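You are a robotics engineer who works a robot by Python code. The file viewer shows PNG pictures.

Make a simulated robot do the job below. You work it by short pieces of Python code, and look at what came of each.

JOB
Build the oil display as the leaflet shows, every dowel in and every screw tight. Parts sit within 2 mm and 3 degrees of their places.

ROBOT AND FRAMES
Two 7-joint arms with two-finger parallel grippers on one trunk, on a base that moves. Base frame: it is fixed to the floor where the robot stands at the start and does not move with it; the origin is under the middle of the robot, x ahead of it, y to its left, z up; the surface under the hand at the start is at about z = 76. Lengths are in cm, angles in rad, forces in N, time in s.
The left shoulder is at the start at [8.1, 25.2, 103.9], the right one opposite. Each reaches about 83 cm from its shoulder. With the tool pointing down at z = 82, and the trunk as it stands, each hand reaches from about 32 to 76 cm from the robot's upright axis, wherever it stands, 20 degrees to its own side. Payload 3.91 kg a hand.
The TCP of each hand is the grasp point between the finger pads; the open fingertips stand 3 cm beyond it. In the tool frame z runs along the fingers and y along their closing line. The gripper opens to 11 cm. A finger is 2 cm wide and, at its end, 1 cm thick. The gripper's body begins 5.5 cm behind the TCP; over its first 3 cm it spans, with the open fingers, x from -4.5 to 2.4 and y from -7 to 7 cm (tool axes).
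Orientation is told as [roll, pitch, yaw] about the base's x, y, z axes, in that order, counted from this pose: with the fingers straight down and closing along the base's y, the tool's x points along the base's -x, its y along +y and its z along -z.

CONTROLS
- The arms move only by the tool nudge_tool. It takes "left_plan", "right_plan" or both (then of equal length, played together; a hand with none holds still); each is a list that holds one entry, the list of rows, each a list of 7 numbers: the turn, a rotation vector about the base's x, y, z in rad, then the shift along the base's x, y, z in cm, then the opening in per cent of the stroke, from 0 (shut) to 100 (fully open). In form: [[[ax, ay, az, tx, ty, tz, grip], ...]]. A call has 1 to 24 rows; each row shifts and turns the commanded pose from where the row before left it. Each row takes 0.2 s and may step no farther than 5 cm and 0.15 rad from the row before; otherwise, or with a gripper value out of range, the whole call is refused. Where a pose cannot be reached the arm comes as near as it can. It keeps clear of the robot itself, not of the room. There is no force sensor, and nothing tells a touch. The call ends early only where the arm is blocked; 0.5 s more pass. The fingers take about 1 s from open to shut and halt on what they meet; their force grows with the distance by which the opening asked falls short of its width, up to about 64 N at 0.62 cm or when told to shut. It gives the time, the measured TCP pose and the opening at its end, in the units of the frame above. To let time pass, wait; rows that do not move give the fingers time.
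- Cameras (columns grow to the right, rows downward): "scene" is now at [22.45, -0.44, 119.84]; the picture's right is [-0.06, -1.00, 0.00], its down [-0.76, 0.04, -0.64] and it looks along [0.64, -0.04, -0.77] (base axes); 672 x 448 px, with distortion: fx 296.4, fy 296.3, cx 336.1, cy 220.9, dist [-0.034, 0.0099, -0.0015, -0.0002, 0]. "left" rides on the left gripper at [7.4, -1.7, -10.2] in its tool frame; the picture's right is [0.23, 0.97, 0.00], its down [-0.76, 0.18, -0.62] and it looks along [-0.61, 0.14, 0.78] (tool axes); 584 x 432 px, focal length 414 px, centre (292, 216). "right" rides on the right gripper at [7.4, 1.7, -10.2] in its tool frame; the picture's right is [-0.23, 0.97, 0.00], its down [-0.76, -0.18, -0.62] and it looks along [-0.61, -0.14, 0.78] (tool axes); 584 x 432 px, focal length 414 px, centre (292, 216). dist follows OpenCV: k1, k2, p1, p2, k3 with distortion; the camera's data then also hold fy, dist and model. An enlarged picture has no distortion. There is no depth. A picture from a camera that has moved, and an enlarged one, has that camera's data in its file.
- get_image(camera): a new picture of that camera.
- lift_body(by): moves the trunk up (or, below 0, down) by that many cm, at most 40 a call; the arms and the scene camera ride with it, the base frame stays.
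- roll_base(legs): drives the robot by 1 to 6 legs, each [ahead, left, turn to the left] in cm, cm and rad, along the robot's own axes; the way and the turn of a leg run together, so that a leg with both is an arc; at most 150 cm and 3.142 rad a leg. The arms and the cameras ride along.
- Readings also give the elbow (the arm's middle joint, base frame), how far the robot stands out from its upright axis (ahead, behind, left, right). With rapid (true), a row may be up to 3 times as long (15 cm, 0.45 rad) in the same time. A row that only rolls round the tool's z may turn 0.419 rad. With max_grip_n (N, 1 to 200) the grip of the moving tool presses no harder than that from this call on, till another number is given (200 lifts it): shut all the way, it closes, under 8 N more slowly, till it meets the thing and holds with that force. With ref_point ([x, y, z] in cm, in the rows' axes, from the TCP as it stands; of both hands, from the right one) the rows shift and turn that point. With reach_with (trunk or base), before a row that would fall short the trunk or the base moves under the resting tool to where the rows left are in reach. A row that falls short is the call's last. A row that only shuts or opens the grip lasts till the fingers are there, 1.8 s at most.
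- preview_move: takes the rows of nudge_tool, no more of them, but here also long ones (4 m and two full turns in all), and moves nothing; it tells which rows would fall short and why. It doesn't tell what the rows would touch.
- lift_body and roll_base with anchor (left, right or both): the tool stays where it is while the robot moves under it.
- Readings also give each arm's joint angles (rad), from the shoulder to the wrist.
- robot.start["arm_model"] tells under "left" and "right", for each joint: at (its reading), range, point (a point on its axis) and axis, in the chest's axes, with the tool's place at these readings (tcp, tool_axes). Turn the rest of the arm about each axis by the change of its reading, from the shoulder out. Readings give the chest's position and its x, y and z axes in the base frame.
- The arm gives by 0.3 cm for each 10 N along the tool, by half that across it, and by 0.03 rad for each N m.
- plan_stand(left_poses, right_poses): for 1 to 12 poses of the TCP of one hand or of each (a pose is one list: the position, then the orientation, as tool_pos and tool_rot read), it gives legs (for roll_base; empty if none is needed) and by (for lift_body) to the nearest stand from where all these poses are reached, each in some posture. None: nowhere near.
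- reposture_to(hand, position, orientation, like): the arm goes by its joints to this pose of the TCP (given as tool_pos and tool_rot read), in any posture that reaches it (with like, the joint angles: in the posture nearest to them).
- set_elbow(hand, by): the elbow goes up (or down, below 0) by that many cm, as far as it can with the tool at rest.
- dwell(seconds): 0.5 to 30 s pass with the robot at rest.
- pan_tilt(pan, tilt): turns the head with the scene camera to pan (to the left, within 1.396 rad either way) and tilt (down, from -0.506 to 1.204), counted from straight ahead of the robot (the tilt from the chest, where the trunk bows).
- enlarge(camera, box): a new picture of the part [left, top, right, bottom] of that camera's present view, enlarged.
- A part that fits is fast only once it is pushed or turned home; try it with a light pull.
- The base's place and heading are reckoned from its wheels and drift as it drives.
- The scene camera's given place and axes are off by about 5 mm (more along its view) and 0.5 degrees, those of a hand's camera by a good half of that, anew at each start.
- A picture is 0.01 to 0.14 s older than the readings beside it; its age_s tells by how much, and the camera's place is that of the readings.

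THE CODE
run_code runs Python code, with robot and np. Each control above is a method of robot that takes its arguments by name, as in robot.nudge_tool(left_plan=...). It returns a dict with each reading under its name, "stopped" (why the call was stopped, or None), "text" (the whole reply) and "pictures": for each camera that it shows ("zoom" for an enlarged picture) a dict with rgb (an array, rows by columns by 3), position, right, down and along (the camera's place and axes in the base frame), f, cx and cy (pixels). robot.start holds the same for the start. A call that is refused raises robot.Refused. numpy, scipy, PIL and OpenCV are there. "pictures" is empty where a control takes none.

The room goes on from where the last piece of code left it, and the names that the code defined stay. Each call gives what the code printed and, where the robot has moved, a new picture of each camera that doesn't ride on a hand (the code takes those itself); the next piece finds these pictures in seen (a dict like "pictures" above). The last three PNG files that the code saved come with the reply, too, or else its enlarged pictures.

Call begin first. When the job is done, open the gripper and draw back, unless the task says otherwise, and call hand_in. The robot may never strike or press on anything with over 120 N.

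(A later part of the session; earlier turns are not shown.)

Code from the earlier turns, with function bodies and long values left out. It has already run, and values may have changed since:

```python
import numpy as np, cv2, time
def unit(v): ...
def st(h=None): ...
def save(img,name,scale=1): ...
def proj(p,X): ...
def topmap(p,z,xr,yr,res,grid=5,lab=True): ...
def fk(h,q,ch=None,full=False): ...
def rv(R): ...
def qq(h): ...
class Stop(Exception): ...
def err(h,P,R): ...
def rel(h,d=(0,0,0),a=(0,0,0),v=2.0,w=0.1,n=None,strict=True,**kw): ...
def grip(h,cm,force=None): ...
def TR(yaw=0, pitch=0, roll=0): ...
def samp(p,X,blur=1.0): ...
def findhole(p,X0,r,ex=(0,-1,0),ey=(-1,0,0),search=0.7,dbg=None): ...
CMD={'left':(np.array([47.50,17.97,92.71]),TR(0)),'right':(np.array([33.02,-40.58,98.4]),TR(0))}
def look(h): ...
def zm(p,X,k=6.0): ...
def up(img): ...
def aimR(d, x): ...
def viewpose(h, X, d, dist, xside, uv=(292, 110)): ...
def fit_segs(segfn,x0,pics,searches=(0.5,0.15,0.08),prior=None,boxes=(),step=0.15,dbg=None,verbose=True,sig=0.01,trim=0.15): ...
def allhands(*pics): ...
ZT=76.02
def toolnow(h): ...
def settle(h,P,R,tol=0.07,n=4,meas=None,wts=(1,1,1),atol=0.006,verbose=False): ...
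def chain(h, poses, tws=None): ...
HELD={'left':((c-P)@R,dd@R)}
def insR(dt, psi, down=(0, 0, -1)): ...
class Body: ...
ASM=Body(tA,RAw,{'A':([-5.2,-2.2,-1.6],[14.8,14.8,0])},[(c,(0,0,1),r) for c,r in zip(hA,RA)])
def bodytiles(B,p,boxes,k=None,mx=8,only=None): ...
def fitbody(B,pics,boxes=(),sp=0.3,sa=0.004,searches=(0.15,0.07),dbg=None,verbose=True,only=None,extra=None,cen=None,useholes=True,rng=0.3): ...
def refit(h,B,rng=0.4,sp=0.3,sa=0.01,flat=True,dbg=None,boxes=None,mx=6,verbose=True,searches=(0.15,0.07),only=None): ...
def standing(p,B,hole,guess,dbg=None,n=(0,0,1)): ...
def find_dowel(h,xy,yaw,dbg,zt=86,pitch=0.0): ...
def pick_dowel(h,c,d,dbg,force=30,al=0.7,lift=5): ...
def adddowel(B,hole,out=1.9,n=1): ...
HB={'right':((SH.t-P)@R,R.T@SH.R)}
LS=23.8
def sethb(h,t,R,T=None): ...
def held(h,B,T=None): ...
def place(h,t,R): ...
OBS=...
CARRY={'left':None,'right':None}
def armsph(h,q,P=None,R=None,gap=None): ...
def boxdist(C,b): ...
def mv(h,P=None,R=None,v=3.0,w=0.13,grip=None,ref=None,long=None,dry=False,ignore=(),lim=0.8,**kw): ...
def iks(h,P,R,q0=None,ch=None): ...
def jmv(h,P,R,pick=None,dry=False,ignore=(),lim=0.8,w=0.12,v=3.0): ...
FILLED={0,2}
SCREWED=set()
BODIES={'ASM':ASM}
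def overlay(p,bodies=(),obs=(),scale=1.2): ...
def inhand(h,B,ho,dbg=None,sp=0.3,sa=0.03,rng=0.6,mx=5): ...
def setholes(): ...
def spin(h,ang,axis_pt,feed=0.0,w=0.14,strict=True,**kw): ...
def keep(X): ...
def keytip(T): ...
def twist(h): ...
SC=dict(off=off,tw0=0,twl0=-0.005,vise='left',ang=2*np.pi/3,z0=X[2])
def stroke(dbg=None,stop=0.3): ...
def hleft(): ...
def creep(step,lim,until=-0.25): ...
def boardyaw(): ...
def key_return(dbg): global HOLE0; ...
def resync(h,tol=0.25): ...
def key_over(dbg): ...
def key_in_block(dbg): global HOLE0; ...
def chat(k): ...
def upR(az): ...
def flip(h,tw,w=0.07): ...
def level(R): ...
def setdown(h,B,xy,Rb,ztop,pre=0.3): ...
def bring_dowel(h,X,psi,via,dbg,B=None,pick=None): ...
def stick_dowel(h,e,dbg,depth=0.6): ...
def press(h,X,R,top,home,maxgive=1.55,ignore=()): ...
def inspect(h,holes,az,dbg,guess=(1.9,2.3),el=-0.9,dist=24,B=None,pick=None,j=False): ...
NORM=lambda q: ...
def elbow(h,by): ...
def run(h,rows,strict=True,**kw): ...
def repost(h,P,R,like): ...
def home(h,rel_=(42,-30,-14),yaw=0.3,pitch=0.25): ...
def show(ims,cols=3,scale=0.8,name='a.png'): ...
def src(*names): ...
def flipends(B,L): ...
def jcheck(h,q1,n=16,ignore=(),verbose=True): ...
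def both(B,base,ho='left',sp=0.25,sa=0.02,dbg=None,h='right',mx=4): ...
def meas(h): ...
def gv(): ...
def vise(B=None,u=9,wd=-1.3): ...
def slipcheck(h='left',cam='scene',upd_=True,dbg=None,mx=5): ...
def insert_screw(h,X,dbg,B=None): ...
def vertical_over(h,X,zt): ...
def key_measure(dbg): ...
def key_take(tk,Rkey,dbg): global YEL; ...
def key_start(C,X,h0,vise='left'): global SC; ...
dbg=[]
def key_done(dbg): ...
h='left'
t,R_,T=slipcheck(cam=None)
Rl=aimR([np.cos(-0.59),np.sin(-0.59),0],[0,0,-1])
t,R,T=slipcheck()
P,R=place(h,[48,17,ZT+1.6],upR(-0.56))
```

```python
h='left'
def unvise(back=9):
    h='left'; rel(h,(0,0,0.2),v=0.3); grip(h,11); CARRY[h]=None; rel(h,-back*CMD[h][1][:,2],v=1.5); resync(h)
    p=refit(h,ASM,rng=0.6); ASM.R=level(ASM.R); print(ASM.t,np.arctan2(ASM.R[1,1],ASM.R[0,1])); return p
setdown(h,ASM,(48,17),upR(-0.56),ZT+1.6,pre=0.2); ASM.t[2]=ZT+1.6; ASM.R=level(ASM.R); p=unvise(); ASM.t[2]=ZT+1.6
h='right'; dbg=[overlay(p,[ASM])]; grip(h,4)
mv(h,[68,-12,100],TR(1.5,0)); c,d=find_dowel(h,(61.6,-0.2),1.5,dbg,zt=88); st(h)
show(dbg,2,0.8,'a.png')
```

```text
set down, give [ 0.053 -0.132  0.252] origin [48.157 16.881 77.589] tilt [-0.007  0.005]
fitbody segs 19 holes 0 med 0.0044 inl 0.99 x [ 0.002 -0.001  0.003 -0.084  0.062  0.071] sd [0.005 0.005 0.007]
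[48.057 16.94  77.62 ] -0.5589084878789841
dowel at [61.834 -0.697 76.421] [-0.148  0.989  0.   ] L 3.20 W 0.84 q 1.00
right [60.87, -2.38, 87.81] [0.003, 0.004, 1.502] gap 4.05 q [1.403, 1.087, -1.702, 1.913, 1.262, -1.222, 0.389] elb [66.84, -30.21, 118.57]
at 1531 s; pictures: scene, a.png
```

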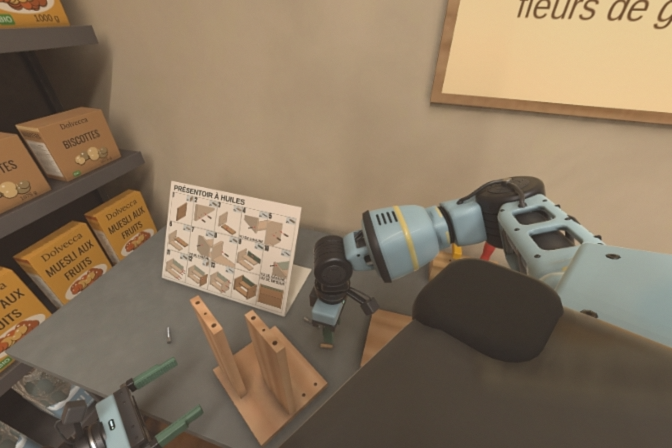

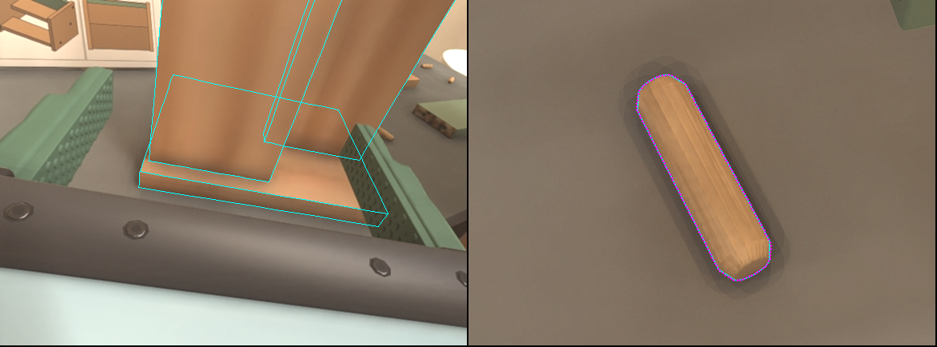

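```python
h='right'; dbg=[]
pick_dowel(h,c,d,dbg,lift=7); resync(h); st(h)
X=ASM.W([13.2,9.4,0]); ct,dt=HELD[h]; tip=ct+1.5*dt; print(X)
for psi in (1.0,1.5,2.0,2.58):
    Ri=insR(dt,psi); P=X+[0,0,0.3]-Ri@tip; sols=[q for q in iks(h,P,Ri) if NORM(q)]
    for q in sols:
        C,rad,T=armsph(h,q,P,Ri,0.8); dd=np.min([boxdist(C,b) for b in ASM.boxes()[1:]],0)-rad
        print(psi,q.round(2),'clear',dd.min().round(1),T[dd.argmin()])
show(dbg,2,0.6,'a.png')
```

```text
at grasp, err [-0.169 -0.088  0.006]
gap 0.62 held (array([0.085, 0.052, 3.398]), array([-0.765,  0.015,  0.643])) q 0.96
right [62.01, -2.51, 88.61] [0.0, -0.693, 1.712] gap 0.62 q [1.236, 1.389, -1.728, 2.007, 1.119, -0.332, 0.063] elb [65.6, -40.37, 120.01]
[49.027  0.764 77.62 ]
1.0 [-0.37 -0.34  0.08  2.17  0.04 -0.74  2.78] clear 1.2 finger
1.5 [-0.31  0.22 -0.    2.13  0.59 -0.83  2.64] clear 1.7 tip
1.5 [-0.12  0.83 -0.52  2.13  0.13 -0.57 -2.64] clear 1.7 tip
2.0 [ 0.99  1.18 -1.77  1.96  0.03 -0.07 -2.27] clear 2.3 tip
2.0 [ 0.47  1.16 -1.13  1.96  1.2  -0.23  2.71] clear 2.3 tip
2.58 [ 0.9   1.07 -1.44  1.66  2.18 -0.71  1.51] clear 2.9 tip
at 1540 s; pictures: scene, a.png
```

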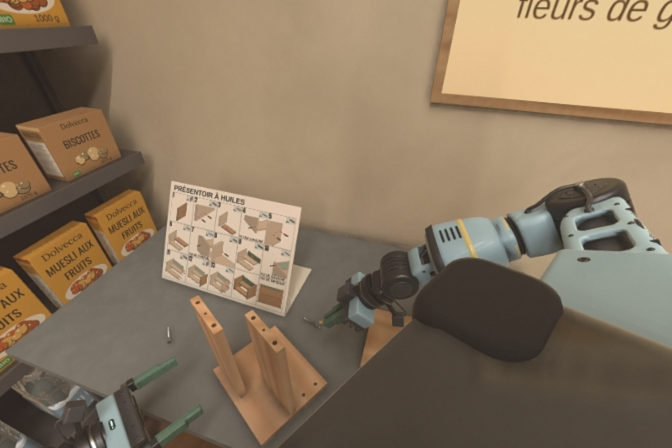

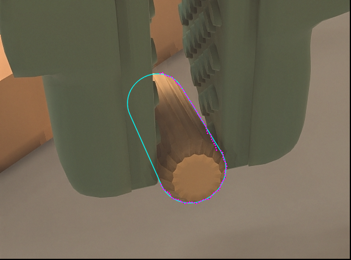

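```python
h='right'; dbg=[]; w=ASM.R[:,1]
e=bring_dowel(h,X,2.58,X+7*w+[0,0,9],dbg,pick=lambda q:NORM(q) and q[6]>0.8 and q[4]>1.5)
stick_dowel(h,e,dbg); p=look(h); dbg.append(overlay(p,[ASM])); st(h)
show(dbg,2,0.9,'a.png')
```

```text
jmv right [ 1.09  1.31 -1.5   1.77  2.32 -0.86  1.48] -> [ 1.19  1.32 -1.61  1.78  2.36 -0.84  1.45]
right [51.22, -0.9, 82.53] [-0.015, 0.872, -0.584] gap 0.62 q [1.075, 1.096, -1.663, 1.703, 2.304, -0.634, 1.447] elb [65.63, -32.96, 113.36]
  peg err [ 0.037  0.279 -0.956] tilt [-0.004  0.005] q 1.00 nh 0 [-0.05   0.077  0.081]
  peg err [-0.081 -0.029  0.091] tilt [-0.005  0.006] q 0.83 nh 0 [-0.098  0.047  0.049]
  peg err [ 0.073  0.031 -0.083] tilt [-0.005  0.006] q 0.79 nh 0 [-0.042  0.053  0.032]
  peg err [-0.11   0.01  -0.078] tilt [-0.004  0.006] q 0.78 nh 0 [-0.008  0.062  0.002]
  peg err [ 0.016 -0.07   0.014] tilt [-0.005  0.007] q 0.80 nh 0 [-0.124  0.063  0.071]
  peg err [ 0.009 -0.068 -0.087] tilt [-0.004 -0.002] q 1.00 nh 0 [-0.084  0.124 -0.032]
  depth 0.27 give [ 0.056 -0.068 -0.11 ]
  depth 0.42 give [ 0.012 -0.131  0.039]
  depth 0.57 give [ 0.027 -0.101  0.185]
  depth 0.70 give [ 0.095 -0.087  0.351]
right [53.06, -1.69, 85.29] [-0.021, 0.882, -0.588] gap 2.49 q [1.122, 1.164, -1.648, 1.735, 2.327, -0.703, 1.452] elb [65.88, -34.29, 115.3]
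at 1555 s; pictures: scene, a.png
```

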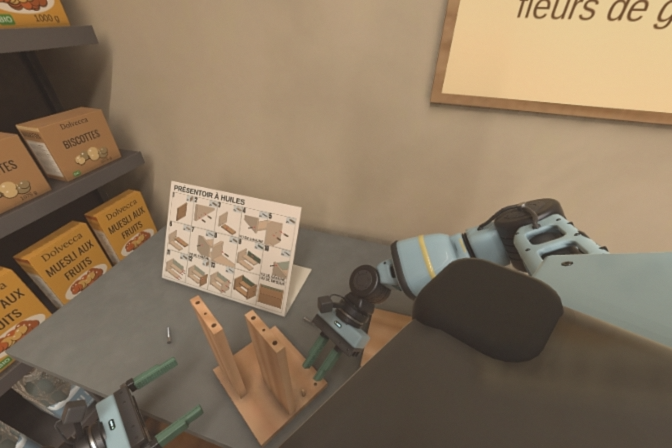

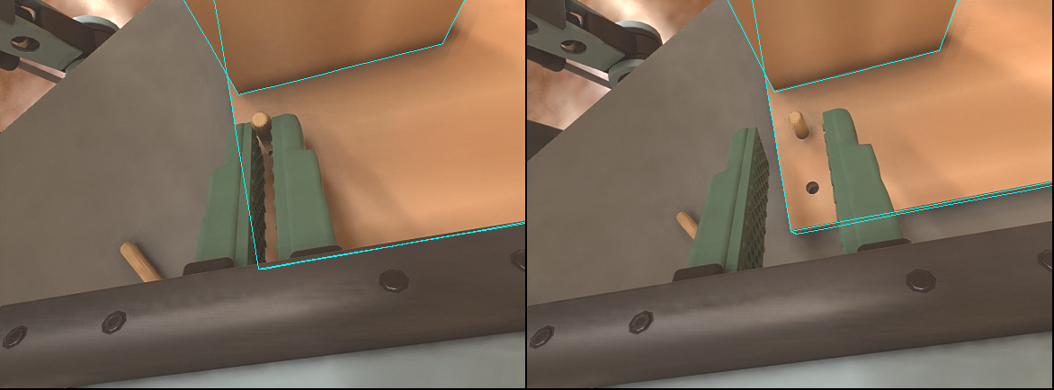

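```python
h='right'; dbg=[]
adddowel(ASM,[13.2,9.4,0],2.35); FILLED.add(6); setholes()
mv(h,X+8*w+[0,0,11],CMD[h][1]); grip(h,0,60)
Rp=TR(2.58,0.32)
jmv(h,X+7*w+[0,0,10],Rp,pick=lambda q:NORM(q) and q[6]<0.5 and q[0]>0.3); resync(h)
press(h,X,Rp,2.35,1.9); st(h)
rel(h,5*w+[0,0,2]); grip(h,11); p=refit(h,ASM); ASM.R=level(ASM.R); d_=[]; standing(p,ASM,[13.2,9.4,0],(1.9,2.3),d_)
show([up(overlay(p,[ASM]))]+[up(i) for i in d_],2,0.9,'a.png')
```

```text
jmv right [ 1.35  1.17 -1.72  2.01  1.43 -0.94 -0.78] -> [ 1.24  1.18 -1.59  2.    1.41 -0.99 -0.8 ]
pressed to 1.90 give [0.008 0.085 1.747]
right [49.71, 0.44, 85.77] [0.0, -0.327, 2.577] gap 0.0 q [1.237, 1.021, -1.642, 2.004, 1.288, -0.958, -0.592] elb [66.33, -29.49, 115.13]
fitbody segs 14 holes 1 med 0.0027 inl 0.98 x [ 0.002  0.001 -0.003 -0.048 -0.036  0.028] sd [0.005 0.007 0.009]
stands out 1.91 axis [ 0.001  0.001 -1.   ] q 0.97
at 1577 s; pictures: scene, a.png
```

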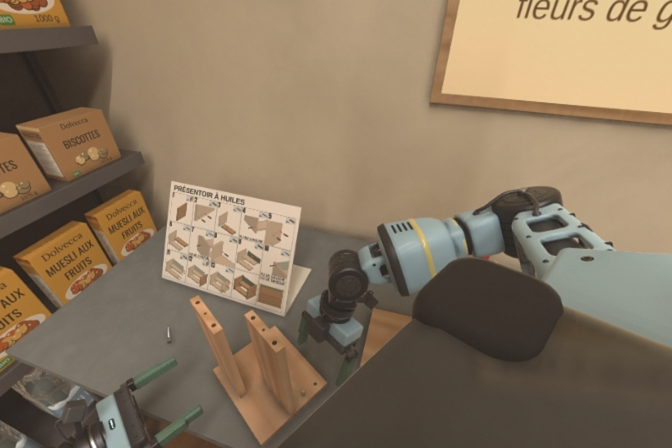

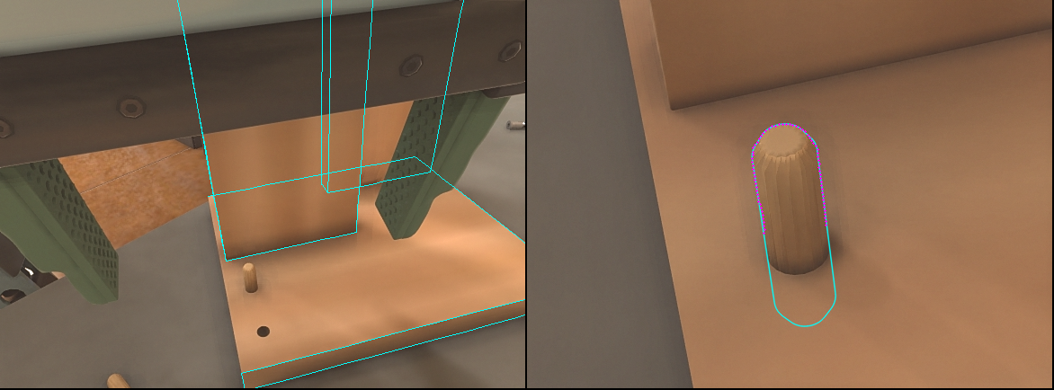

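```python
ASM.extra=[]; adddowel(ASM,[13.2,9.4,0],1.9)
h='right'
Xr=np.array([46.8,-22,77])
for d_,dist in (([-0.5,-0.8,-0.9],30),([-0.7,-0.6,-1.0],30),([-0.2,-1,-1.0],28)):
    Pv,Rv=viewpose(h,Xr,d_,dist,[0,0,-1],uv=(292,110)); print(Pv.round(1),Rv[:,2].round(2),[q.round(2) for q in iks(h,Pv,Rv) if NORM(q)])
    Pv,Rv=viewpose(h,Xr,d_,dist,[0,0,1],uv=(292,110)); print('   up',Pv.round(1),Rv[:,2].round(2),[q.round(2) for q in iks(h,Pv,Rv) if NORM(q)])
for yw in (1.57,-1.57):
  for y in (-24,-30):
    print(yw,y,[q.round(2) for q in iks(h,[46.8,y,79.2],TR(yw,0))])
pl=look('left'); save(zm(pl,np.array([46.8,-19,77]),5),'a.png',1.3)
```

```text
[ 51.9 -12.7  91. ] [-0.12 -0.38 -0.92] [array([ 1.36,  1.13, -1.7 ,  2.18,  1.46, -1.56, -2.1 ])]
   up [ 54.9 -10.   86.9] [-0.58 -0.74 -0.34] [array([ 1.3 ,  0.72, -1.87,  1.24,  2.13, -1.93,  0.55])]
[ 53.8 -15.3  91.6] [-0.18 -0.29 -0.94] [array([ 1.31,  1.31, -1.63,  2.23,  1.46, -1.47, -1.94]), array([-0.8 ,  2.37,  0.15,  2.23,  1.8 , -0.72, -1.99])]
   up [ 57.6 -13.4  87.8] [-0.76 -0.52 -0.4 ] [array([ 1.22,  0.96, -1.71,  1.32,  2.17, -1.84,  0.63])]
[ 48.  -13.1  89.7] [ 0.02 -0.38 -0.92] [array([ 1.36,  1.01, -1.8 ,  2.28,  1.3 , -1.6 , -2.19])]
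   up [49.9 -9.5 85.7] [-0.28 -0.89 -0.35] [array([ 1.32,  0.57, -1.96,  1.37,  1.98, -1.93,  0.55])]
1.57 -24 [array([ 0.61,  1.36, -1.61,  2.36,  0.45, -1.05,  0.77]), array([ 0.8 ,  1.35, -1.82,  2.36, -2.7 ,  1.03, -2.32]), array([-0.59,  0.42,  0.08,  2.36, -2.79,  1.57,  2.81])]
1.57 -30 [array([ 0.54,  1.48, -1.72,  2.38,  0.28, -0.91,  0.84]), array([-0.2 ,  1.46, -0.94,  2.38, -2.83,  0.93, -2.39]), array([-0.81,  0.42,  0.23,  2.38, -2.72,  1.4 ,  2.72])]
-1.57 -24 [array([ 0.83,  1.35, -1.85,  2.36,  0.44, -1.03, -2.32]), array([-0.58,  0.33,  0.13,  2.36,  0.32, -1.6 ,  2.72]), array([ 0.66,  1.36, -1.67,  2.36, -2.69,  1.04,  0.78])]
-1.57 -30 [array([ 0.69,  1.48, -1.88,  2.38,  0.27, -0.91, -2.28]), array([-0.8 ,  0.38,  0.24,  2.38,  0.42, -1.42,  2.68]), array([-0.2 ,  1.46, -0.94,  2.38, -2.83,  0.93,  0.75])]
at 1577 s; pictures: a.png
```

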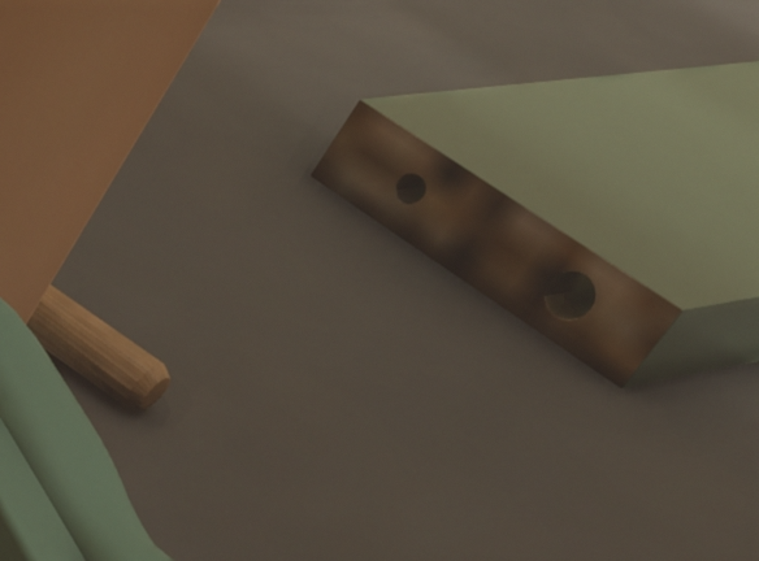

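```python
h='right'
mv(h,[58,-8,96],TR(2.6,0.1)); 
Pv,Rv=viewpose(h,np.array([46.8,-24,77]),[-0.25,-0.9,-1.0],32,[0,0,-1],uv=(292,110))
jmv(h,Pv,Rv,pick=lambda q:NORM(q) and q[0]>0.5); resync(h)
p1=look(h); save(up(p1),'a.png',1.3); save(topmap(p1,77.62,(40,54),(-45,-15),0.03,grid=2),'b.png')
```

```text
jmv right [ 1.38  1.09 -1.7   2.34  1.36 -1.64 -2.17] -> [ 1.43  1.09 -1.75  2.35  1.35 -1.63 -2.16]
at 1582 s; pictures: scene, a.png, b.png
```

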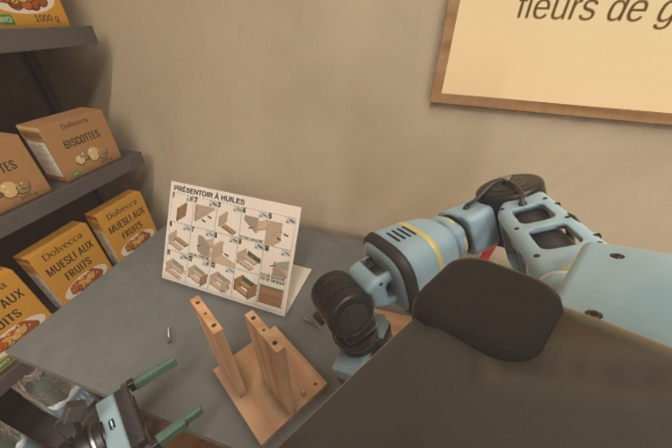

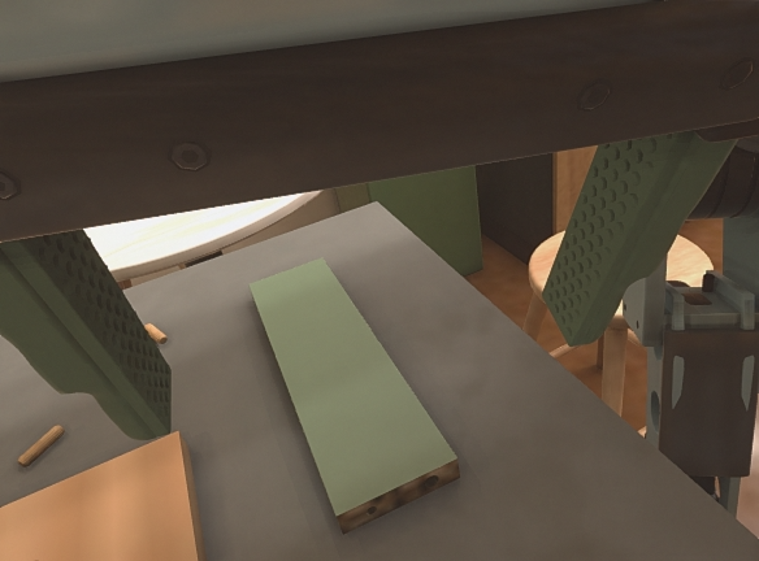

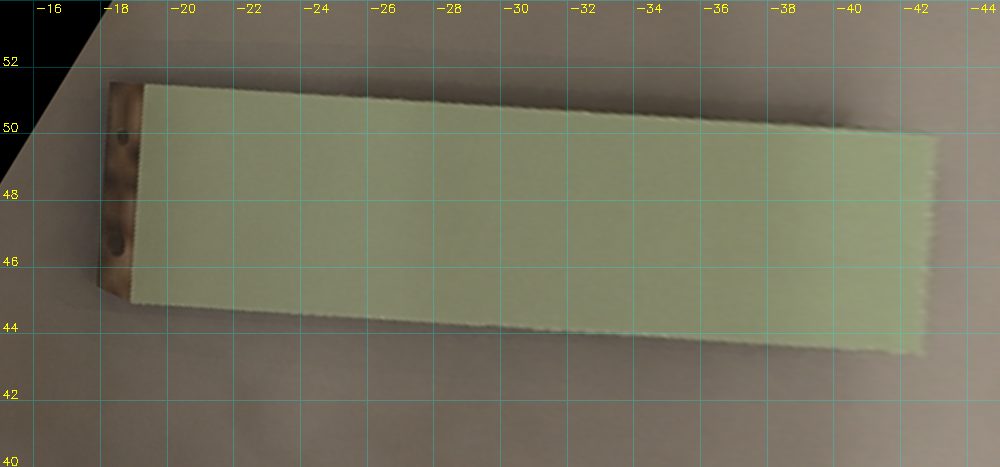

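```python
zr=unit([0.064,0.998,0]); yr=np.array([zr[1],-zr[0],0]); Rr=np.stack([np.cross(yr,zr),yr,zr],1)
tn=np.array([44.9,-18.9,76.82])+1.65*yr
def railbody(t,R,Wd=6.6): return Body(t,R,{'R':([-0.8,-1.65,0],[0.8,Wd-1.65,LS])},[((0,y,z),(0,0,s),r) for z,s in((0,-1),(LS,1)) for y,r in((0,0.4),(3.3,0.25))])
RL=railbody(tn-LS*zr,Rr); OBS.pop('rail',None); BODIES['RL']=RL
pics=bodytiles(RL,p1,allhands(p1),mx=5)+[zm(p1,RL.W([0,1.65,LS]),5)]
for Wd in (6.4,6.5,6.6,6.7):
    B=railbody(RL.t,RL.R,Wd); t,R=fitbody(B,pics,allhands(p1),sp=(0.3,0.3,0.04),sa=(0.003,0.003,0.02),useholes=False,verbose=False); print(Wd,'med %.4f'%np.median(np.abs(fit_segs.r)),fitbody.q,t)
RL.t,RL.R=fitbody(RL,pics,allhands(p1),sp=(0.3,0.3,0.04),sa=(0.003,0.003,0.02),useholes=False)
d_=[]
for y,r in((0,0.4),(3.3,0.25)):
    f=findhole(pics[-1],RL.W([0,y,LS]),r,RL.R[:,1],RL.R[:,0],search=0.3,dbg=d_); print(RL.L(f['X']),f['r'],f['q'])
show([up(overlay(pics[-1],[RL]))]+d_,3,0.9,'a.png')
```

```text
6.4 med 0.0029 1.0 [ 45.207 -42.797  76.804]
6.5 med 0.0029 1.0 [ 45.029 -42.788  76.801]
6.6 med 0.0030 1.0 [ 45.031 -42.779  76.807]
6.7 med 0.0032 1.0 [ 45.032 -42.771  76.81 ]
fitbody segs 12 holes 0 med 0.0030 inl 1.00 x [-0.001 -0.001 -0.     0.013 -0.024 -0.024] sd [0.007 0.018 0.018]
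[ 0.046 -0.06  23.8  ] 0.379086142368321 0.5777777777777777
[ 0.032  3.253 23.8  ] 0.24808197484954925 0.8888888888888888
at 1582 s; pictures: a.png
```

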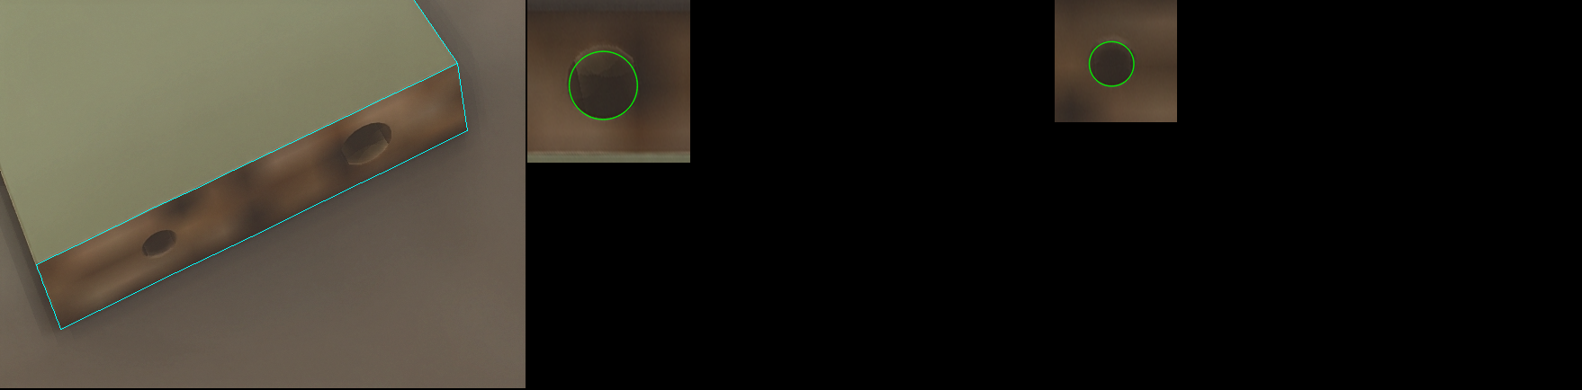

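```python
def edgeprof(pics,B,P0,dirn,along,rng=0.3,n=25):
    # mean offset along dirn of the strongest edge near the line P0+along
    out=[]; s=np.arange(-rng,rng,0.005)
    for p in pics:
        X=B.W(np.array(P0)[None,None]+np.linspace(0,1,n)[:,None,None]*np.array(along)+s[None,:,None]*np.array(dirn)); uv=proj(p,X); Hh,W=p['rgb'].shape[:2]
        ok=(uv[...,0]>3).all(1)&(uv[...,0]<W-3).all(1)&(uv[...,1]>3).all(1)&(uv[...,1]<Hh-3).all(1)
        if ok.sum()<3: continue
        g=np.linalg.norm(np.gradient(samp(p,X[ok],1.0),axis=1),axis=2).mean(0); wv=np.clip(g-0.6*g.max(),0,None); out.append(round(float((wv*s).sum()/wv.sum()),3))
    return out
print(edgeprof(pics,RL,[0.8,-1.65,16],[0,1,0],[0,0,7.5]),edgeprof(pics,RL,[0.8,4.95,16],[0,1,0],[0,0,7.5]))
print(edgeprof(pics,RL,[-0.5,-1.65,LS],[0,1,0],[1,0,0]),edgeprof(pics,RL,[-0.5,4.95,LS],[0,1,0],[1,0,0]))
h='right'
u=RL.R[:,2]; yaw=np.arctan2(u[1],u[0]); c=RL.W([0,1.62,10.0]); Pg=np.r_[c[:2],79.19]; Rg=TR(yaw,0); print(Pg,[q.round(2) for q in iks(h,Pg,Rg)])
print(jmv(h,Pg+[0,0,7],Rg,pick=lambda q:NORM(q) and q[0]>0.2,dry=True))
```

```text
[-0.0, -0.0, -0.003] [0.003]
[0.005, 0.008] [0.069, 0.006]
[ 47.292 -32.905  79.19 ] [array([ 0.67,  1.54, -1.93,  2.36,  0.19, -0.83,  0.95]), array([-1.07,  1.36, -0.08,  2.36, -2.83,  0.89, -2.49])]

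False
at 1582 s; pictures: none, as the robot has not moved
```

```python
def railbody(t,R): return Body(t,R,{'R':([-0.8,-1.6,0],[0.8,5.0,LS])},[((0,y,z),(0,0,s),r) for z,s in((0,-1),(LS,1)) for y,r in((0,0.4),(3.3,0.25))])
RL=railbody(RL.W([0,-0.05,0]),RL.R); RL.t[2]=ZT+0.8; BODIES['RL']=RL
h='right'; Rg=TR(yaw,0)
def rp(s,z): c=RL.W([0,1.7,s]); return np.r_[c[:2],z]
mv(h,[55,-10,92],CMD[h][1]); jmv(h,[54,-12,90],Rg,pick=lambda q:NORM(q) and q[0]>0.5); resync(h)
ps_=[(rp(26,84),Rg),(rp(20,81.3),Rg),(rp(13.5,79.6),Rg),(rp(13.5,79.19),Rg),(rp(22,82),Rg)]
print(chain(h,ps_)[:300])
mv(h,*ps_[0]); resync(h); st(h); p=refit(h,RL,sp=(0.3,0.3,0.05),sa=0.01); show([up(overlay(p,[RL]))],1,1,'a.png')
```

```text
jmv right [ 1.2   1.33 -1.59  2.34  1.08 -1.28  0.58] -> [ 1.16  1.32 -1.55  2.33  1.08 -1.28  0.57]
  resync right [-0.    -0.024 -0.286] [-0.005  0.004  0.002]
every row is in reach
  resync right [ 0.187 -0.17   0.054] [-0.001  0.001  0.004]
right [48.5, -17.08, 84.05] [0.001, 0.002, 1.512] gap 10.98 q [0.997, 1.3, -1.717, 2.403, 0.744, -1.187, 0.778] elb [65.18, -39.57, 116.6]
Traceback (most recent call last):
  File "code190", line 9, in <module>
    mv(h,*ps_[0]); resync(h); st(h); p=refit(h,RL,sp=(0.3,0.3,0.05),sa=0.01); show([up(overlay(p,[RL]))],1,1,'a.png')
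                                       ~~~~~^^^^^^^^^^^^^^^^^^^^^^^^^^^^^^^^
  File "code36", line 5, in refit
    t,R=fitbody(B,pics,bb,sp=(sp,sp,0.04) if flat else sp,sa=(0.002,0.002,sa) if flat else sa,rng=rng,dbg=dbg,verbose=verbose,searches=searches,only=only)
        ~~~~~~~^^^^^^^^^^^^^^^^^^^^^^^^^^^^^^^^^^^^^^^^^^^^^^^^^^^^^^^^^^^^^^^^^^^^^^^^^^^^^^^^^^^^^^^^^^^^^^^^^^^^^^^^^^^^^^^^^^^^^^^^^^^^^^^^^^^^^^^^^^^
ValueError: setting an array element with a sequence. The requested array has an inhomogeneous shape after 1 dimensions. The detected shape was (3,) + inhomogeneous part.
at 1591 s; pictures: scene, 3874_zoom.png, 3875_zoom.png
```

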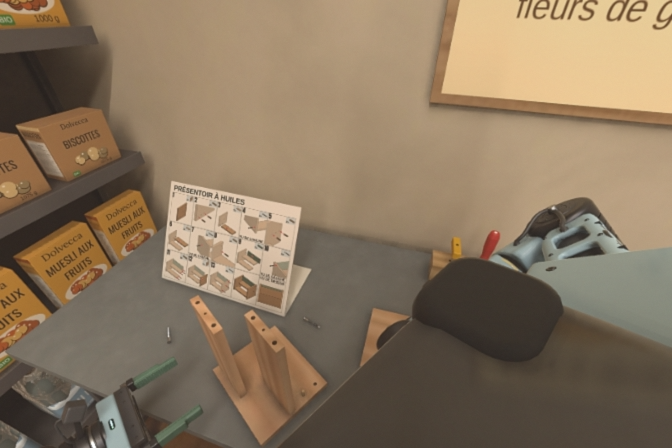

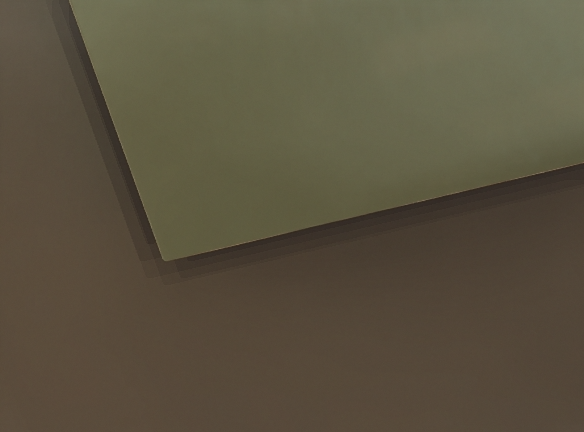

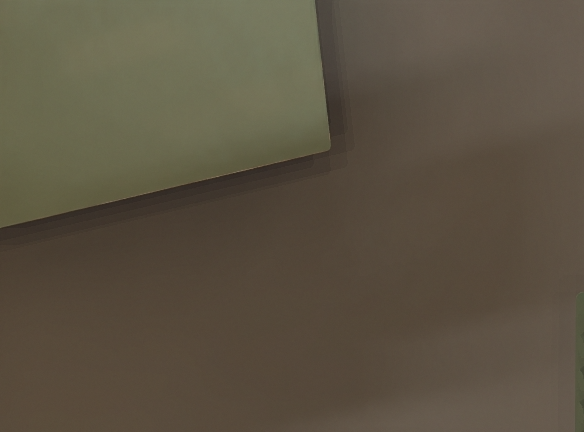

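```python
h='right'
p=refit(h,RL); u=RL.R[:,2]; yaw=np.arctan2(u[1],u[0]); Rg=TR(yaw,0); dbg=[up(overlay(p,[RL]))]
mv(h,rp(20,81.3),Rg,v=2); mv(h,rp(13.5,80.0),Rg,v=2); resync(h)
Pg=rp(13.5,79.19); mv(h,Pg,Rg,v=0.4,ignore=[('tip','table')]); print(settle(h,Pg,Rg,tol=0.09,atol=0.01,n=2,wts=(1,0.3,1)))
T=toolnow(h); g=grip(h,0,64); print('gap',g); sethb(h,RL.t,RL.R,T); t,Q=HB[h]; print(t,Q)
if not 6.2<g<6.7: raise Stop('gap')
CARRY[h]='RL'; rel(h,(0,0.5,1.0),v=0.5); mv(h,rp(22,82.5),Rg,v=2,ignore=[('load','table')]); resync(h); held(h,RL); st(h)
dbg.append(up(overlay(look(h),[RL]))); show(dbg,2,0.8,'a.png')
```

```text
fitbody segs 4 holes 0 med 0.0015 inl 1.00 x [ 0.     0.    -0.001 -0.044  0.05   0.005] sd [0.023 0.008 0.025]
  resync right [-0.217  0.078  0.106] [ 0.     0.    -0.003]
(array([ 0.007, -0.143, -0.055]), array([ 0.001, -0.001,  0.003]))
gap 6.59
[13.647  1.634  2.435] [[-0.    -0.003 -1.   ]
 [ 0.002 -1.     0.003]
 [-1.    -0.002  0.   ]]
  resync right [0.037 0.257 0.075] [ 0.002 -0.001  0.005]
right [48.08, -20.7, 82.62] [-0.001, -0.003, 1.509] gap 6.59 q [0.925, 1.361, -1.773, 2.416, 0.621, -1.11, 0.801] elb [64.77, -41.61, 117.46]
at 1598 s; pictures: scene, a.png
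```

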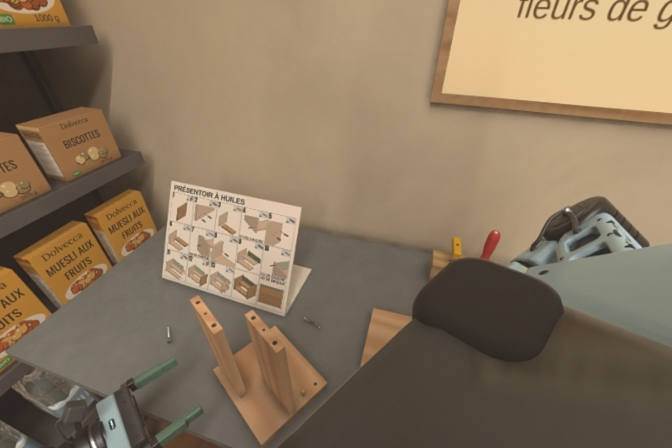

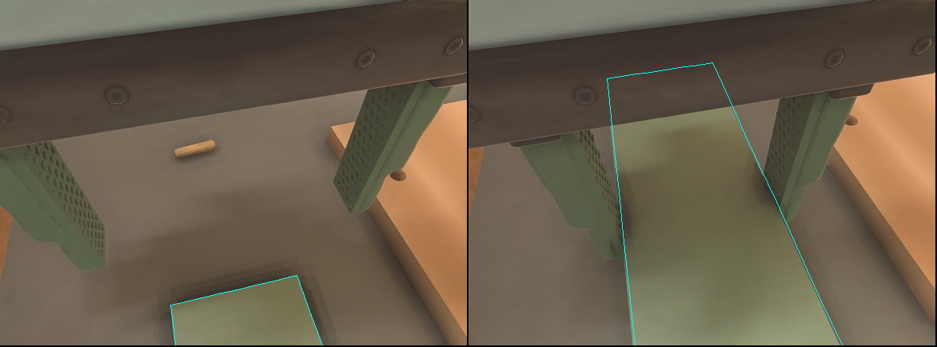

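```python
h='right'
def uprail(az): y=np.array([np.cos(az),np.sin(az),0]); return np.stack([np.cross(y,[0,0,1]),y,[0,0,1]],1)
def leftgrip(t,R,sgn,dep=2.3): return t+R@[0,1.7,LS-dep], aimR(-R[:,2],sgn*R[:,1])
for xy,az in (((52,-8),0.4),((52,-8),0.0),((55,-4),0.4),((49,-9),0.4)):
    t=np.r_[xy,82.5]; R=uprail(az); P,Rt=place(h,t,R); print(xy,az,'right',P.round(1),[q.round(2) for q in iks(h,P,Rt) if NORM(q)])
    for sg in (1,-1): print('    left',sg,[q.round(2) for q in iks('left',*leftgrip(t,R,sg)) if NORM(q)])
for sg in (1,-1):
    for z in (3,0): print('mate',sg,[q.round(2) for q in iks('left',*leftgrip(ASM.W([13.2,9.4,z]),ASM.R,sg)) if NORM(q)])
```

```text
(52, -8) 0.4 right [54.5 -9.6 96.1] [array([-0.53,  0.8 ,  0.23,  1.99,  2.57, -0.85, -1.9 ])]
    left 1 []
    left -1 []
(52, -8) 0.0 right [ 53.7 -10.4  96.1] []
    left 1 []
    left -1 []
(55, -4) 0.4 right [57.5 -5.6 96.1] [array([-0.32,  0.84,  0.12,  1.89,  2.55, -0.83, -1.83])]
    left 1 []
    left -1 []
(49, -9) 0.4 right [ 51.5 -10.6  96.1] [array([-0.62,  0.78,  0.23,  2.07,  2.58, -0.81, -1.96])]
    left 1 []
    left -1 []
mate 1 []
mate 1 []
mate -1 []
mate -1 []
at 1598 s; pictures: none, as the robot has not moved
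```

```python
def leftgrip(t,R,sgn,tl=0.6,dep=1.3,y=0.8): 
    z=-R[:,2]*np.cos(tl)+R[:,1]*np.sin(tl); return t+R@[0,y,LS-dep], aimR(z,sgn*R[:,1])
for xy,az in (((52,-8),0.4),((50,-9),0.5),((50,-10),0.8)):
    t=np.r_[xy,81.5]; R=uprail(az); P,Rt=place(h,t,R); print(xy,az,'right',P.round(1),[q.round(2) for q in iks(h,P,Rt) if NORM(q)])
    for sg in (1,-1): print('    left',sg,[q.round(2) for q in iks('left',*leftgrip(t,R,sg))])
for sg in (1,-1):
    for z in (3,0): print('mate',sg,[q.round(2) for q in iks('left',*leftgrip(ASM.W([13.2,9.4,z]),ASM.R,sg)) if NORM(q)])
print(fk('left',qq('left'),full=True)[2][1], fk('right',qq('right'),full=True)[2][1])
```

```text
(52, -8) 0.4 right [54.5 -9.6 95.1] [array([-0.51,  0.78,  0.21,  1.96,  2.55, -0.87, -1.91])]
    left 1 []
    left -1 []
(50, -9) 0.5 right [ 52.6 -10.3  95.1] [array([-0.52,  0.82,  0.19,  1.97,  2.56, -0.93, -1.93])]
    left 1 []
    left -1 []
(50, -10) 0.8 right [ 52.9 -10.5  95.1] [array([-0.32,  0.97,  0.02,  1.82,  2.6 , -1.19, -1.93])]
    left 1 []
    left -1 []
mate 1 [array([ 1.  , -0.24, -1.01,  1.57,  0.82, -1.54,  2.94])]
mate 1 [array([ 1.84, -0.15, -1.94,  1.55,  1.57, -0.6 , -2.97]), array([ 0.96, -0.22, -1.04,  1.55,  0.8 , -1.48,  2.91]), array([ 2.21, -0.37, -2.32,  1.55,  2.57, -0.18,  2.72])]
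mate -1 [array([ 1.39, -0.09, -1.4 ,  1.57,  1.19, -1.16,  0.04]), array([ 2.23, -0.31, -2.23,  1.57,  2.38, -0.26, -0.24])]
mate -1 [array([ 1.33, -0.09, -1.42,  1.55,  1.14, -1.14,  0.01]), array([ 2.17, -0.34, -2.28,  1.55,  2.31, -0.22, -0.21])]
[ -7.931  -2.003 124.968] [ 34.461 -29.265 124.968]
at 1598 s; pictures: none, as the robot has not moved
```

```python
def flatrail(top,al): z=np.array([np.cos(al),np.sin(al),0]); y=np.array([z[1],-z[0],0]); R=np.stack([np.cross(y,z),y,z],1); return np.array(top,float)-R@[0,0,LS],R
for top,al in (((48,10,111),2.48),((50,12,111),2.3),((46,14,111),2.3),((50,10,110),2.2)):
    t,R=flatrail(top,al); P,Rt=place('right',t,R); sr=[q for q in iks('right',P,Rt) if NORM(q)]; Pl,Rl=leftgrip(t,R,-1); sl=[q for q in iks('left',Pl,Rl) if NORM(q)]
    print(top,al,'right',P.round(1),[q.round(2) for q in sr],'left',[q.round(2) for q in sl])
    if sr and sl:
        C,rad,T=armsph('left',sl[0],Pl,Rl,6); C2,r2,T2=armsph('right',sr[0],P,Rt,6.6); D=np.linalg.norm(C[:,None]-C2[None],axis=2)-rad[:,None]-r2[None]
        dd=np.min([boxdist(C,b) for b in ASM.boxes()],0)-rad; print('    hands apart',D.min().round(1),'left to ASM',dd.min().round(1))
```

```text
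(48, 10, 111) 2.48 right [ 57.1   5.1 113.4] [array([ 1.77,  0.91, -1.37,  1.91,  1.66, -1.77, -0.46])] left [array([ 0.59, -0.07, -0.78,  1.87,  0.52, -0.63,  1.39])]
    hands apart 4.7 left to ASM 3.1
(50, 12, 111) 2.3 right [ 58.    5.5 113.4] [array([ 1.77,  0.9 , -1.37,  1.88,  1.65, -1.77, -0.31])] left [array([ 0.89,  0.1 , -0.97,  1.7 ,  0.97, -0.43,  1.31]), array([ 1.24,  0.24, -1.4 ,  1.69,  0.08, -0.17,  2.57])]
    hands apart 4.7 left to ASM 2.5
(46, 14, 111) 2.3 right [ 54.    7.5 113.4] [array([ 1.78,  0.81, -1.38,  1.89,  1.66, -1.76, -0.2 ])] left [array([ 0.91,  0.25, -1.  ,  1.81,  1.02, -0.39,  1.36]), array([ 1.24,  0.37, -1.4 ,  1.81,  0.09, -0.16,  2.58])]
    hands apart 4.7 left to ASM 4.5
(50, 10, 110) 2.2 right [ 57.3   2.8 112.4] [array([ 1.73,  0.98, -1.35,  1.99,  1.65, -1.77, -0.18])] left [array([ 1.04,  0.17, -1.18,  1.67,  1.18, -0.26,  1.28]), array([ 1.28,  0.23, -1.47,  1.67,  0.03, -0.07,  2.66])]
    hands apart 4.7 left to ASM 1.5
at 1598 s; pictures: none, as the robot has not moved
```

```python
h='right'
t,R=flatrail((47,12,112),2.45); P,Rt=place(h,t,R)
mv(h,[57,-16,88],CMD[h][1],v=2,lim=1.5); mv(h,[64,-10,104],TR(1.7,0),v=2.5,lim=1.5); mv(h,[62,-4,113],TR(2.0,0),lim=1.5); resync(h); mv(h,P,Rt,lim=1.5); resync(h); st(h); held(h,RL)
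Pl,Rl=leftgrip(RL.t,RL.R,-1); grip('left',6)
mv('left',CMD['left'][0]+[-4,2,12]); 
jmv('left',Pl-9*Rl[:,2],Rl,pick=lambda q:NORM(q) and q[6]<2); resync('left'); st('left')
d_=[]; inhand(h,RL,'left',dbg=d_); pl=look('left'); pr=look('right')
show([overlay(pl,[RL]),up(overlay(pr,[RL]))],2,1,'a.png')
```

```text
resync right [-0.045 -0.352 -0.086] [0.003 0.002 0.001]
  resync right [-0.106  0.203 -0.12 ] [ 0.001 -0.    -0.003]
right [55.82, 6.86, 114.43] [0.001, -0.002, 2.443] gap 6.59 q [1.745, 0.831, -1.316, 1.868, 1.648, -1.815, -0.398] elb [66.74, -20.85, 125.54]
jmv left [ 0.68  0.37 -0.88  2.16  0.55 -0.55  1.72] -> [ 0.75  0.41 -0.95  2.16  0.47 -0.5   1.87]
left [39.44, 12.76, 111.92] [-1.57, -0.002, 1.477] gap 5.99 q [0.752, 0.414, -0.949, 2.159, 0.469, -0.504, 1.866] elb [-7.27, 19.32, 99.37]
fitbody segs 12 holes 4 med 0.0060 inl 1.00 x [ 0.004 -0.001  0.01   0.34   0.015 -0.039] sd [0.044 0.025 0.007]
  slip [ 0.44   0.118 -0.072] [ 0.004 -0.001  0.01 ] tilt [-0.774  0.633]
at 1611 s; pictures: scene, a.png
```

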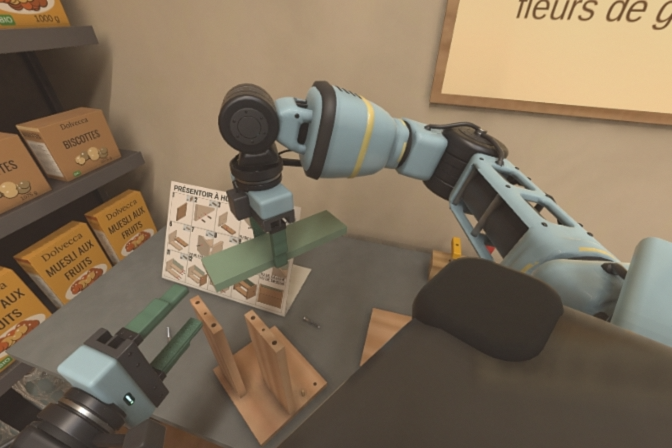

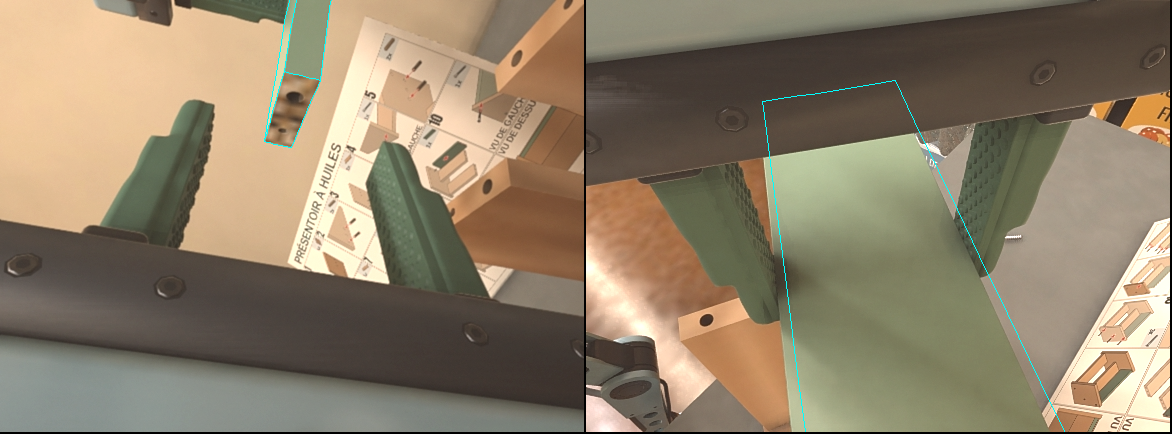

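```python
h='left'
Pl,Rl=leftgrip(RL.t,RL.R,-1); CARRY['right']='RL'
mv(h,Pl-4.5*Rl[:,2],Rl,v=1.5,ignore=['RL'])
def fitrl(h='left',dbg=None):
    p=look(h); bb=allhands(p); pics=bodytiles(RL,p,bb,mx=4); RL.t,RL.R=fitbody(RL,pics,bb,sp=0.2,sa=0.006,cen=RL.W([0,1.7,LS]),rng=0.3,dbg=dbg); return p
p=fitrl(); Pl,Rl=leftgrip(RL.t,RL.R,-1); d,a=err(h,Pl,Rl); d=Pl-p['tool'][0]; a=rv(Rl@p['tool'][1].T); print(d,a)
rel(h,d,a,v=1.0); p=fitrl(); Pl,Rl=leftgrip(RL.t,RL.R,-1); d=Pl-p['tool'][0]; a=rv(Rl@p['tool'][1].T); print(d,a)
if abs(d[2])>0.08 or np.linalg.norm(d)>0.25: rel(h,d,a); p=fitrl(); d=leftgrip(RL.t,RL.R,-1)[0]-p['tool'][0]; print(d)
dbg=[overlay(p,[RL])]
sethb(h,RL.t,RL.R,p['tool']); g=grip(h,0,64); print('gap',g)
if 1.3<g<1.75:
    grip('right',9); CARRY['right']=None; CARRY['left']='RL'; rel('right',(0,0,5),v=1.5); resync('right'); resync('left'); held(h,RL)
dbg.append(overlay(look(h),[RL])); show(dbg,2,1,'a.png')
```

```text
fitbody segs 12 holes 1 med 0.0049 inl 1.00 x [ 0.    -0.001 -0.002  0.06   0.086  0.022] sd [0.027 0.014 0.004]
[ 4.315 -0.385 -0.1  ] [-0.001 -0.003 -0.002]
fitbody segs 9 holes 1 med 0.0032 inl 1.00 x [ 0.001 -0.001  0.    -0.1    0.057  0.05 ] sd [0.022 0.014 0.004]
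[ 0.052 -0.021  0.008] [-0.001 -0.004 -0.001]
gap 1.57
  resync right [ 0.218 -0.005  0.173] [-0.001  0.    -0.   ]
at 1616 s; pictures: scene, a.png
```

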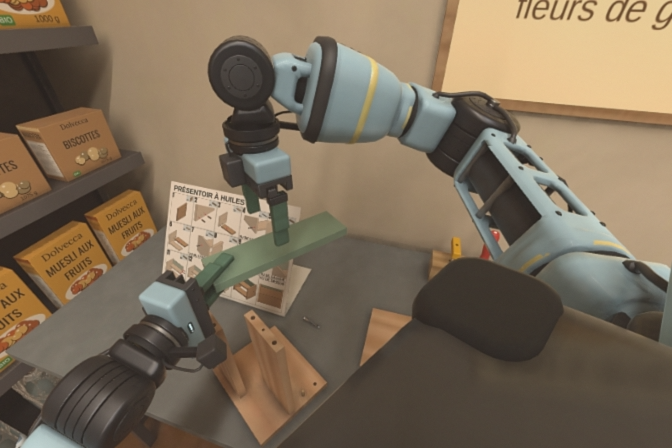

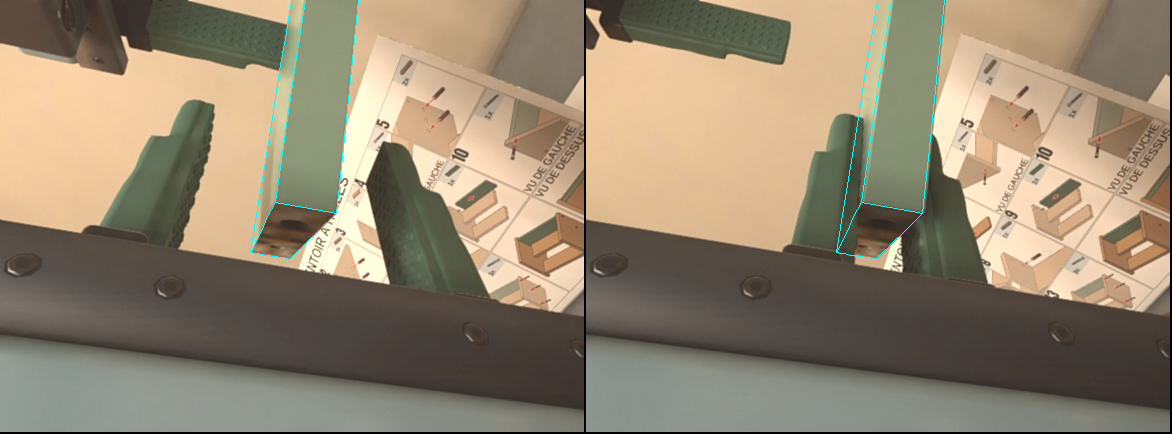

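```python
grip('right',11); mv('right',[74,-14,119],TR(2.2,0)); mv('right',[76,-24,104],TR(2.2,0.3)); resync('right')
h='left'; held(h,RL); pr=look('right'); dbg=[up(zm(pr,RL.W([0,1.7,0]),4)),up(overlay(pr,[RL,ASM]))]
w=ASM.R[:,1]
Pm,Rm=place(h,ASM.W([13.2,9.4,3.5]),ASM.R); W1=(Pm+5*w+[0,0,6],Rm)
print(chain(h,[W1,(Pm,Rm)])[:200]); ok=mv(h,*W1,dry=True,w=0.09,lim=1.5)
show(dbg,2,1,'a.png')
```

```text
every row is in reach
clear [(4.6, 'body', 'ASM', 0), (5.5, 'load', 'ASM', 17), (7.3, 'finger', 'ASM', 6), (7.3, 'tip', 'ASM', 7), (7.5, 'load', 'ownarm', 0)] q [ 1.831 -0.235 -1.635  1.397  1.607 -0.904  0.087]
at 1621 s; pictures: scene, a.png
```

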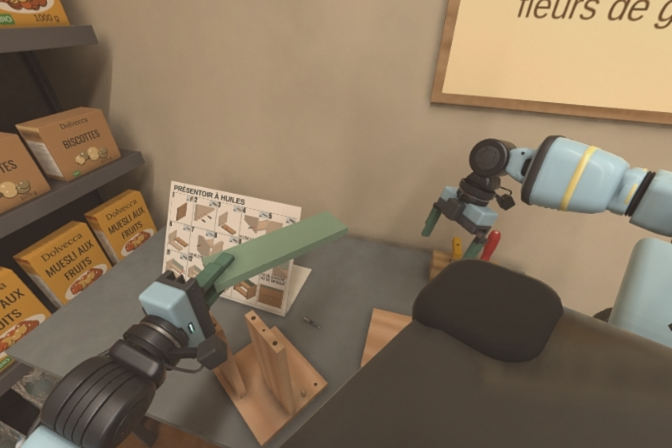

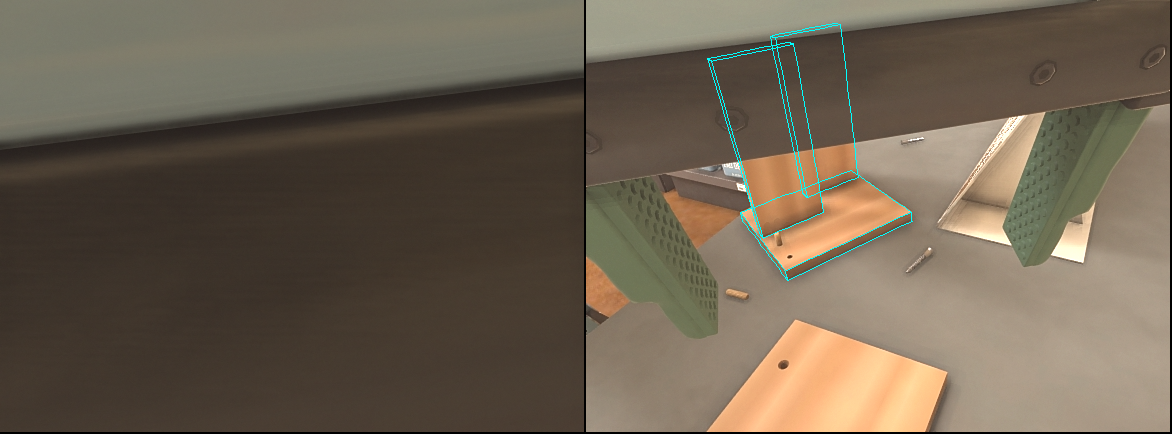

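```python
h='right'; Xe=RL.W([0,1.7,0]); print(Xe)
Pv,Rv=viewpose(h,Xe,[-0.45,0.8,0.12],28,[0,0,-1],uv=(292,150)); print(Pv,Rv[:,2],[q.round(2) for q in iks(h,Pv,Rv) if NORM(q)])
if mv(h,Pv,Rv,dry=True):
    mv(h,Pv,Rv); resync(h); st(h); pr=look(h); show([up(overlay(zm(pr,Xe,4),[RL])),up(overlay(pr,[RL,ASM]))],2,1,'a.png')
```

```text
[ 66.574  -1.482 111.678]
[ 74.271 -14.589 111.364] [-0.561  0.745 -0.361] [array([ 1.75,  1.7 , -1.77,  1.5 ,  2.82, -1.36, -1.66])]
clear [(12.0, 'tip', 'RL', 6), (12.4, 'wrist', 'wall', 6), (14.3, 'finger', 'RL', 6), (15.8, 'camera', 'red', 3), (17.6, 'forearm', 'wall', 6)] q [ 1.84   1.701 -1.844  1.502  2.802 -1.359 -1.644]
right [74.41, -14.71, 111.16] [0.135, -1.198, 2.072] gap 10.96 q [1.785, 1.696, -1.803, 1.497, 2.813, -1.358, -1.653] elb [61.83, -48.2, 124.07]
at 1623 s; pictures: scene, a.png
```

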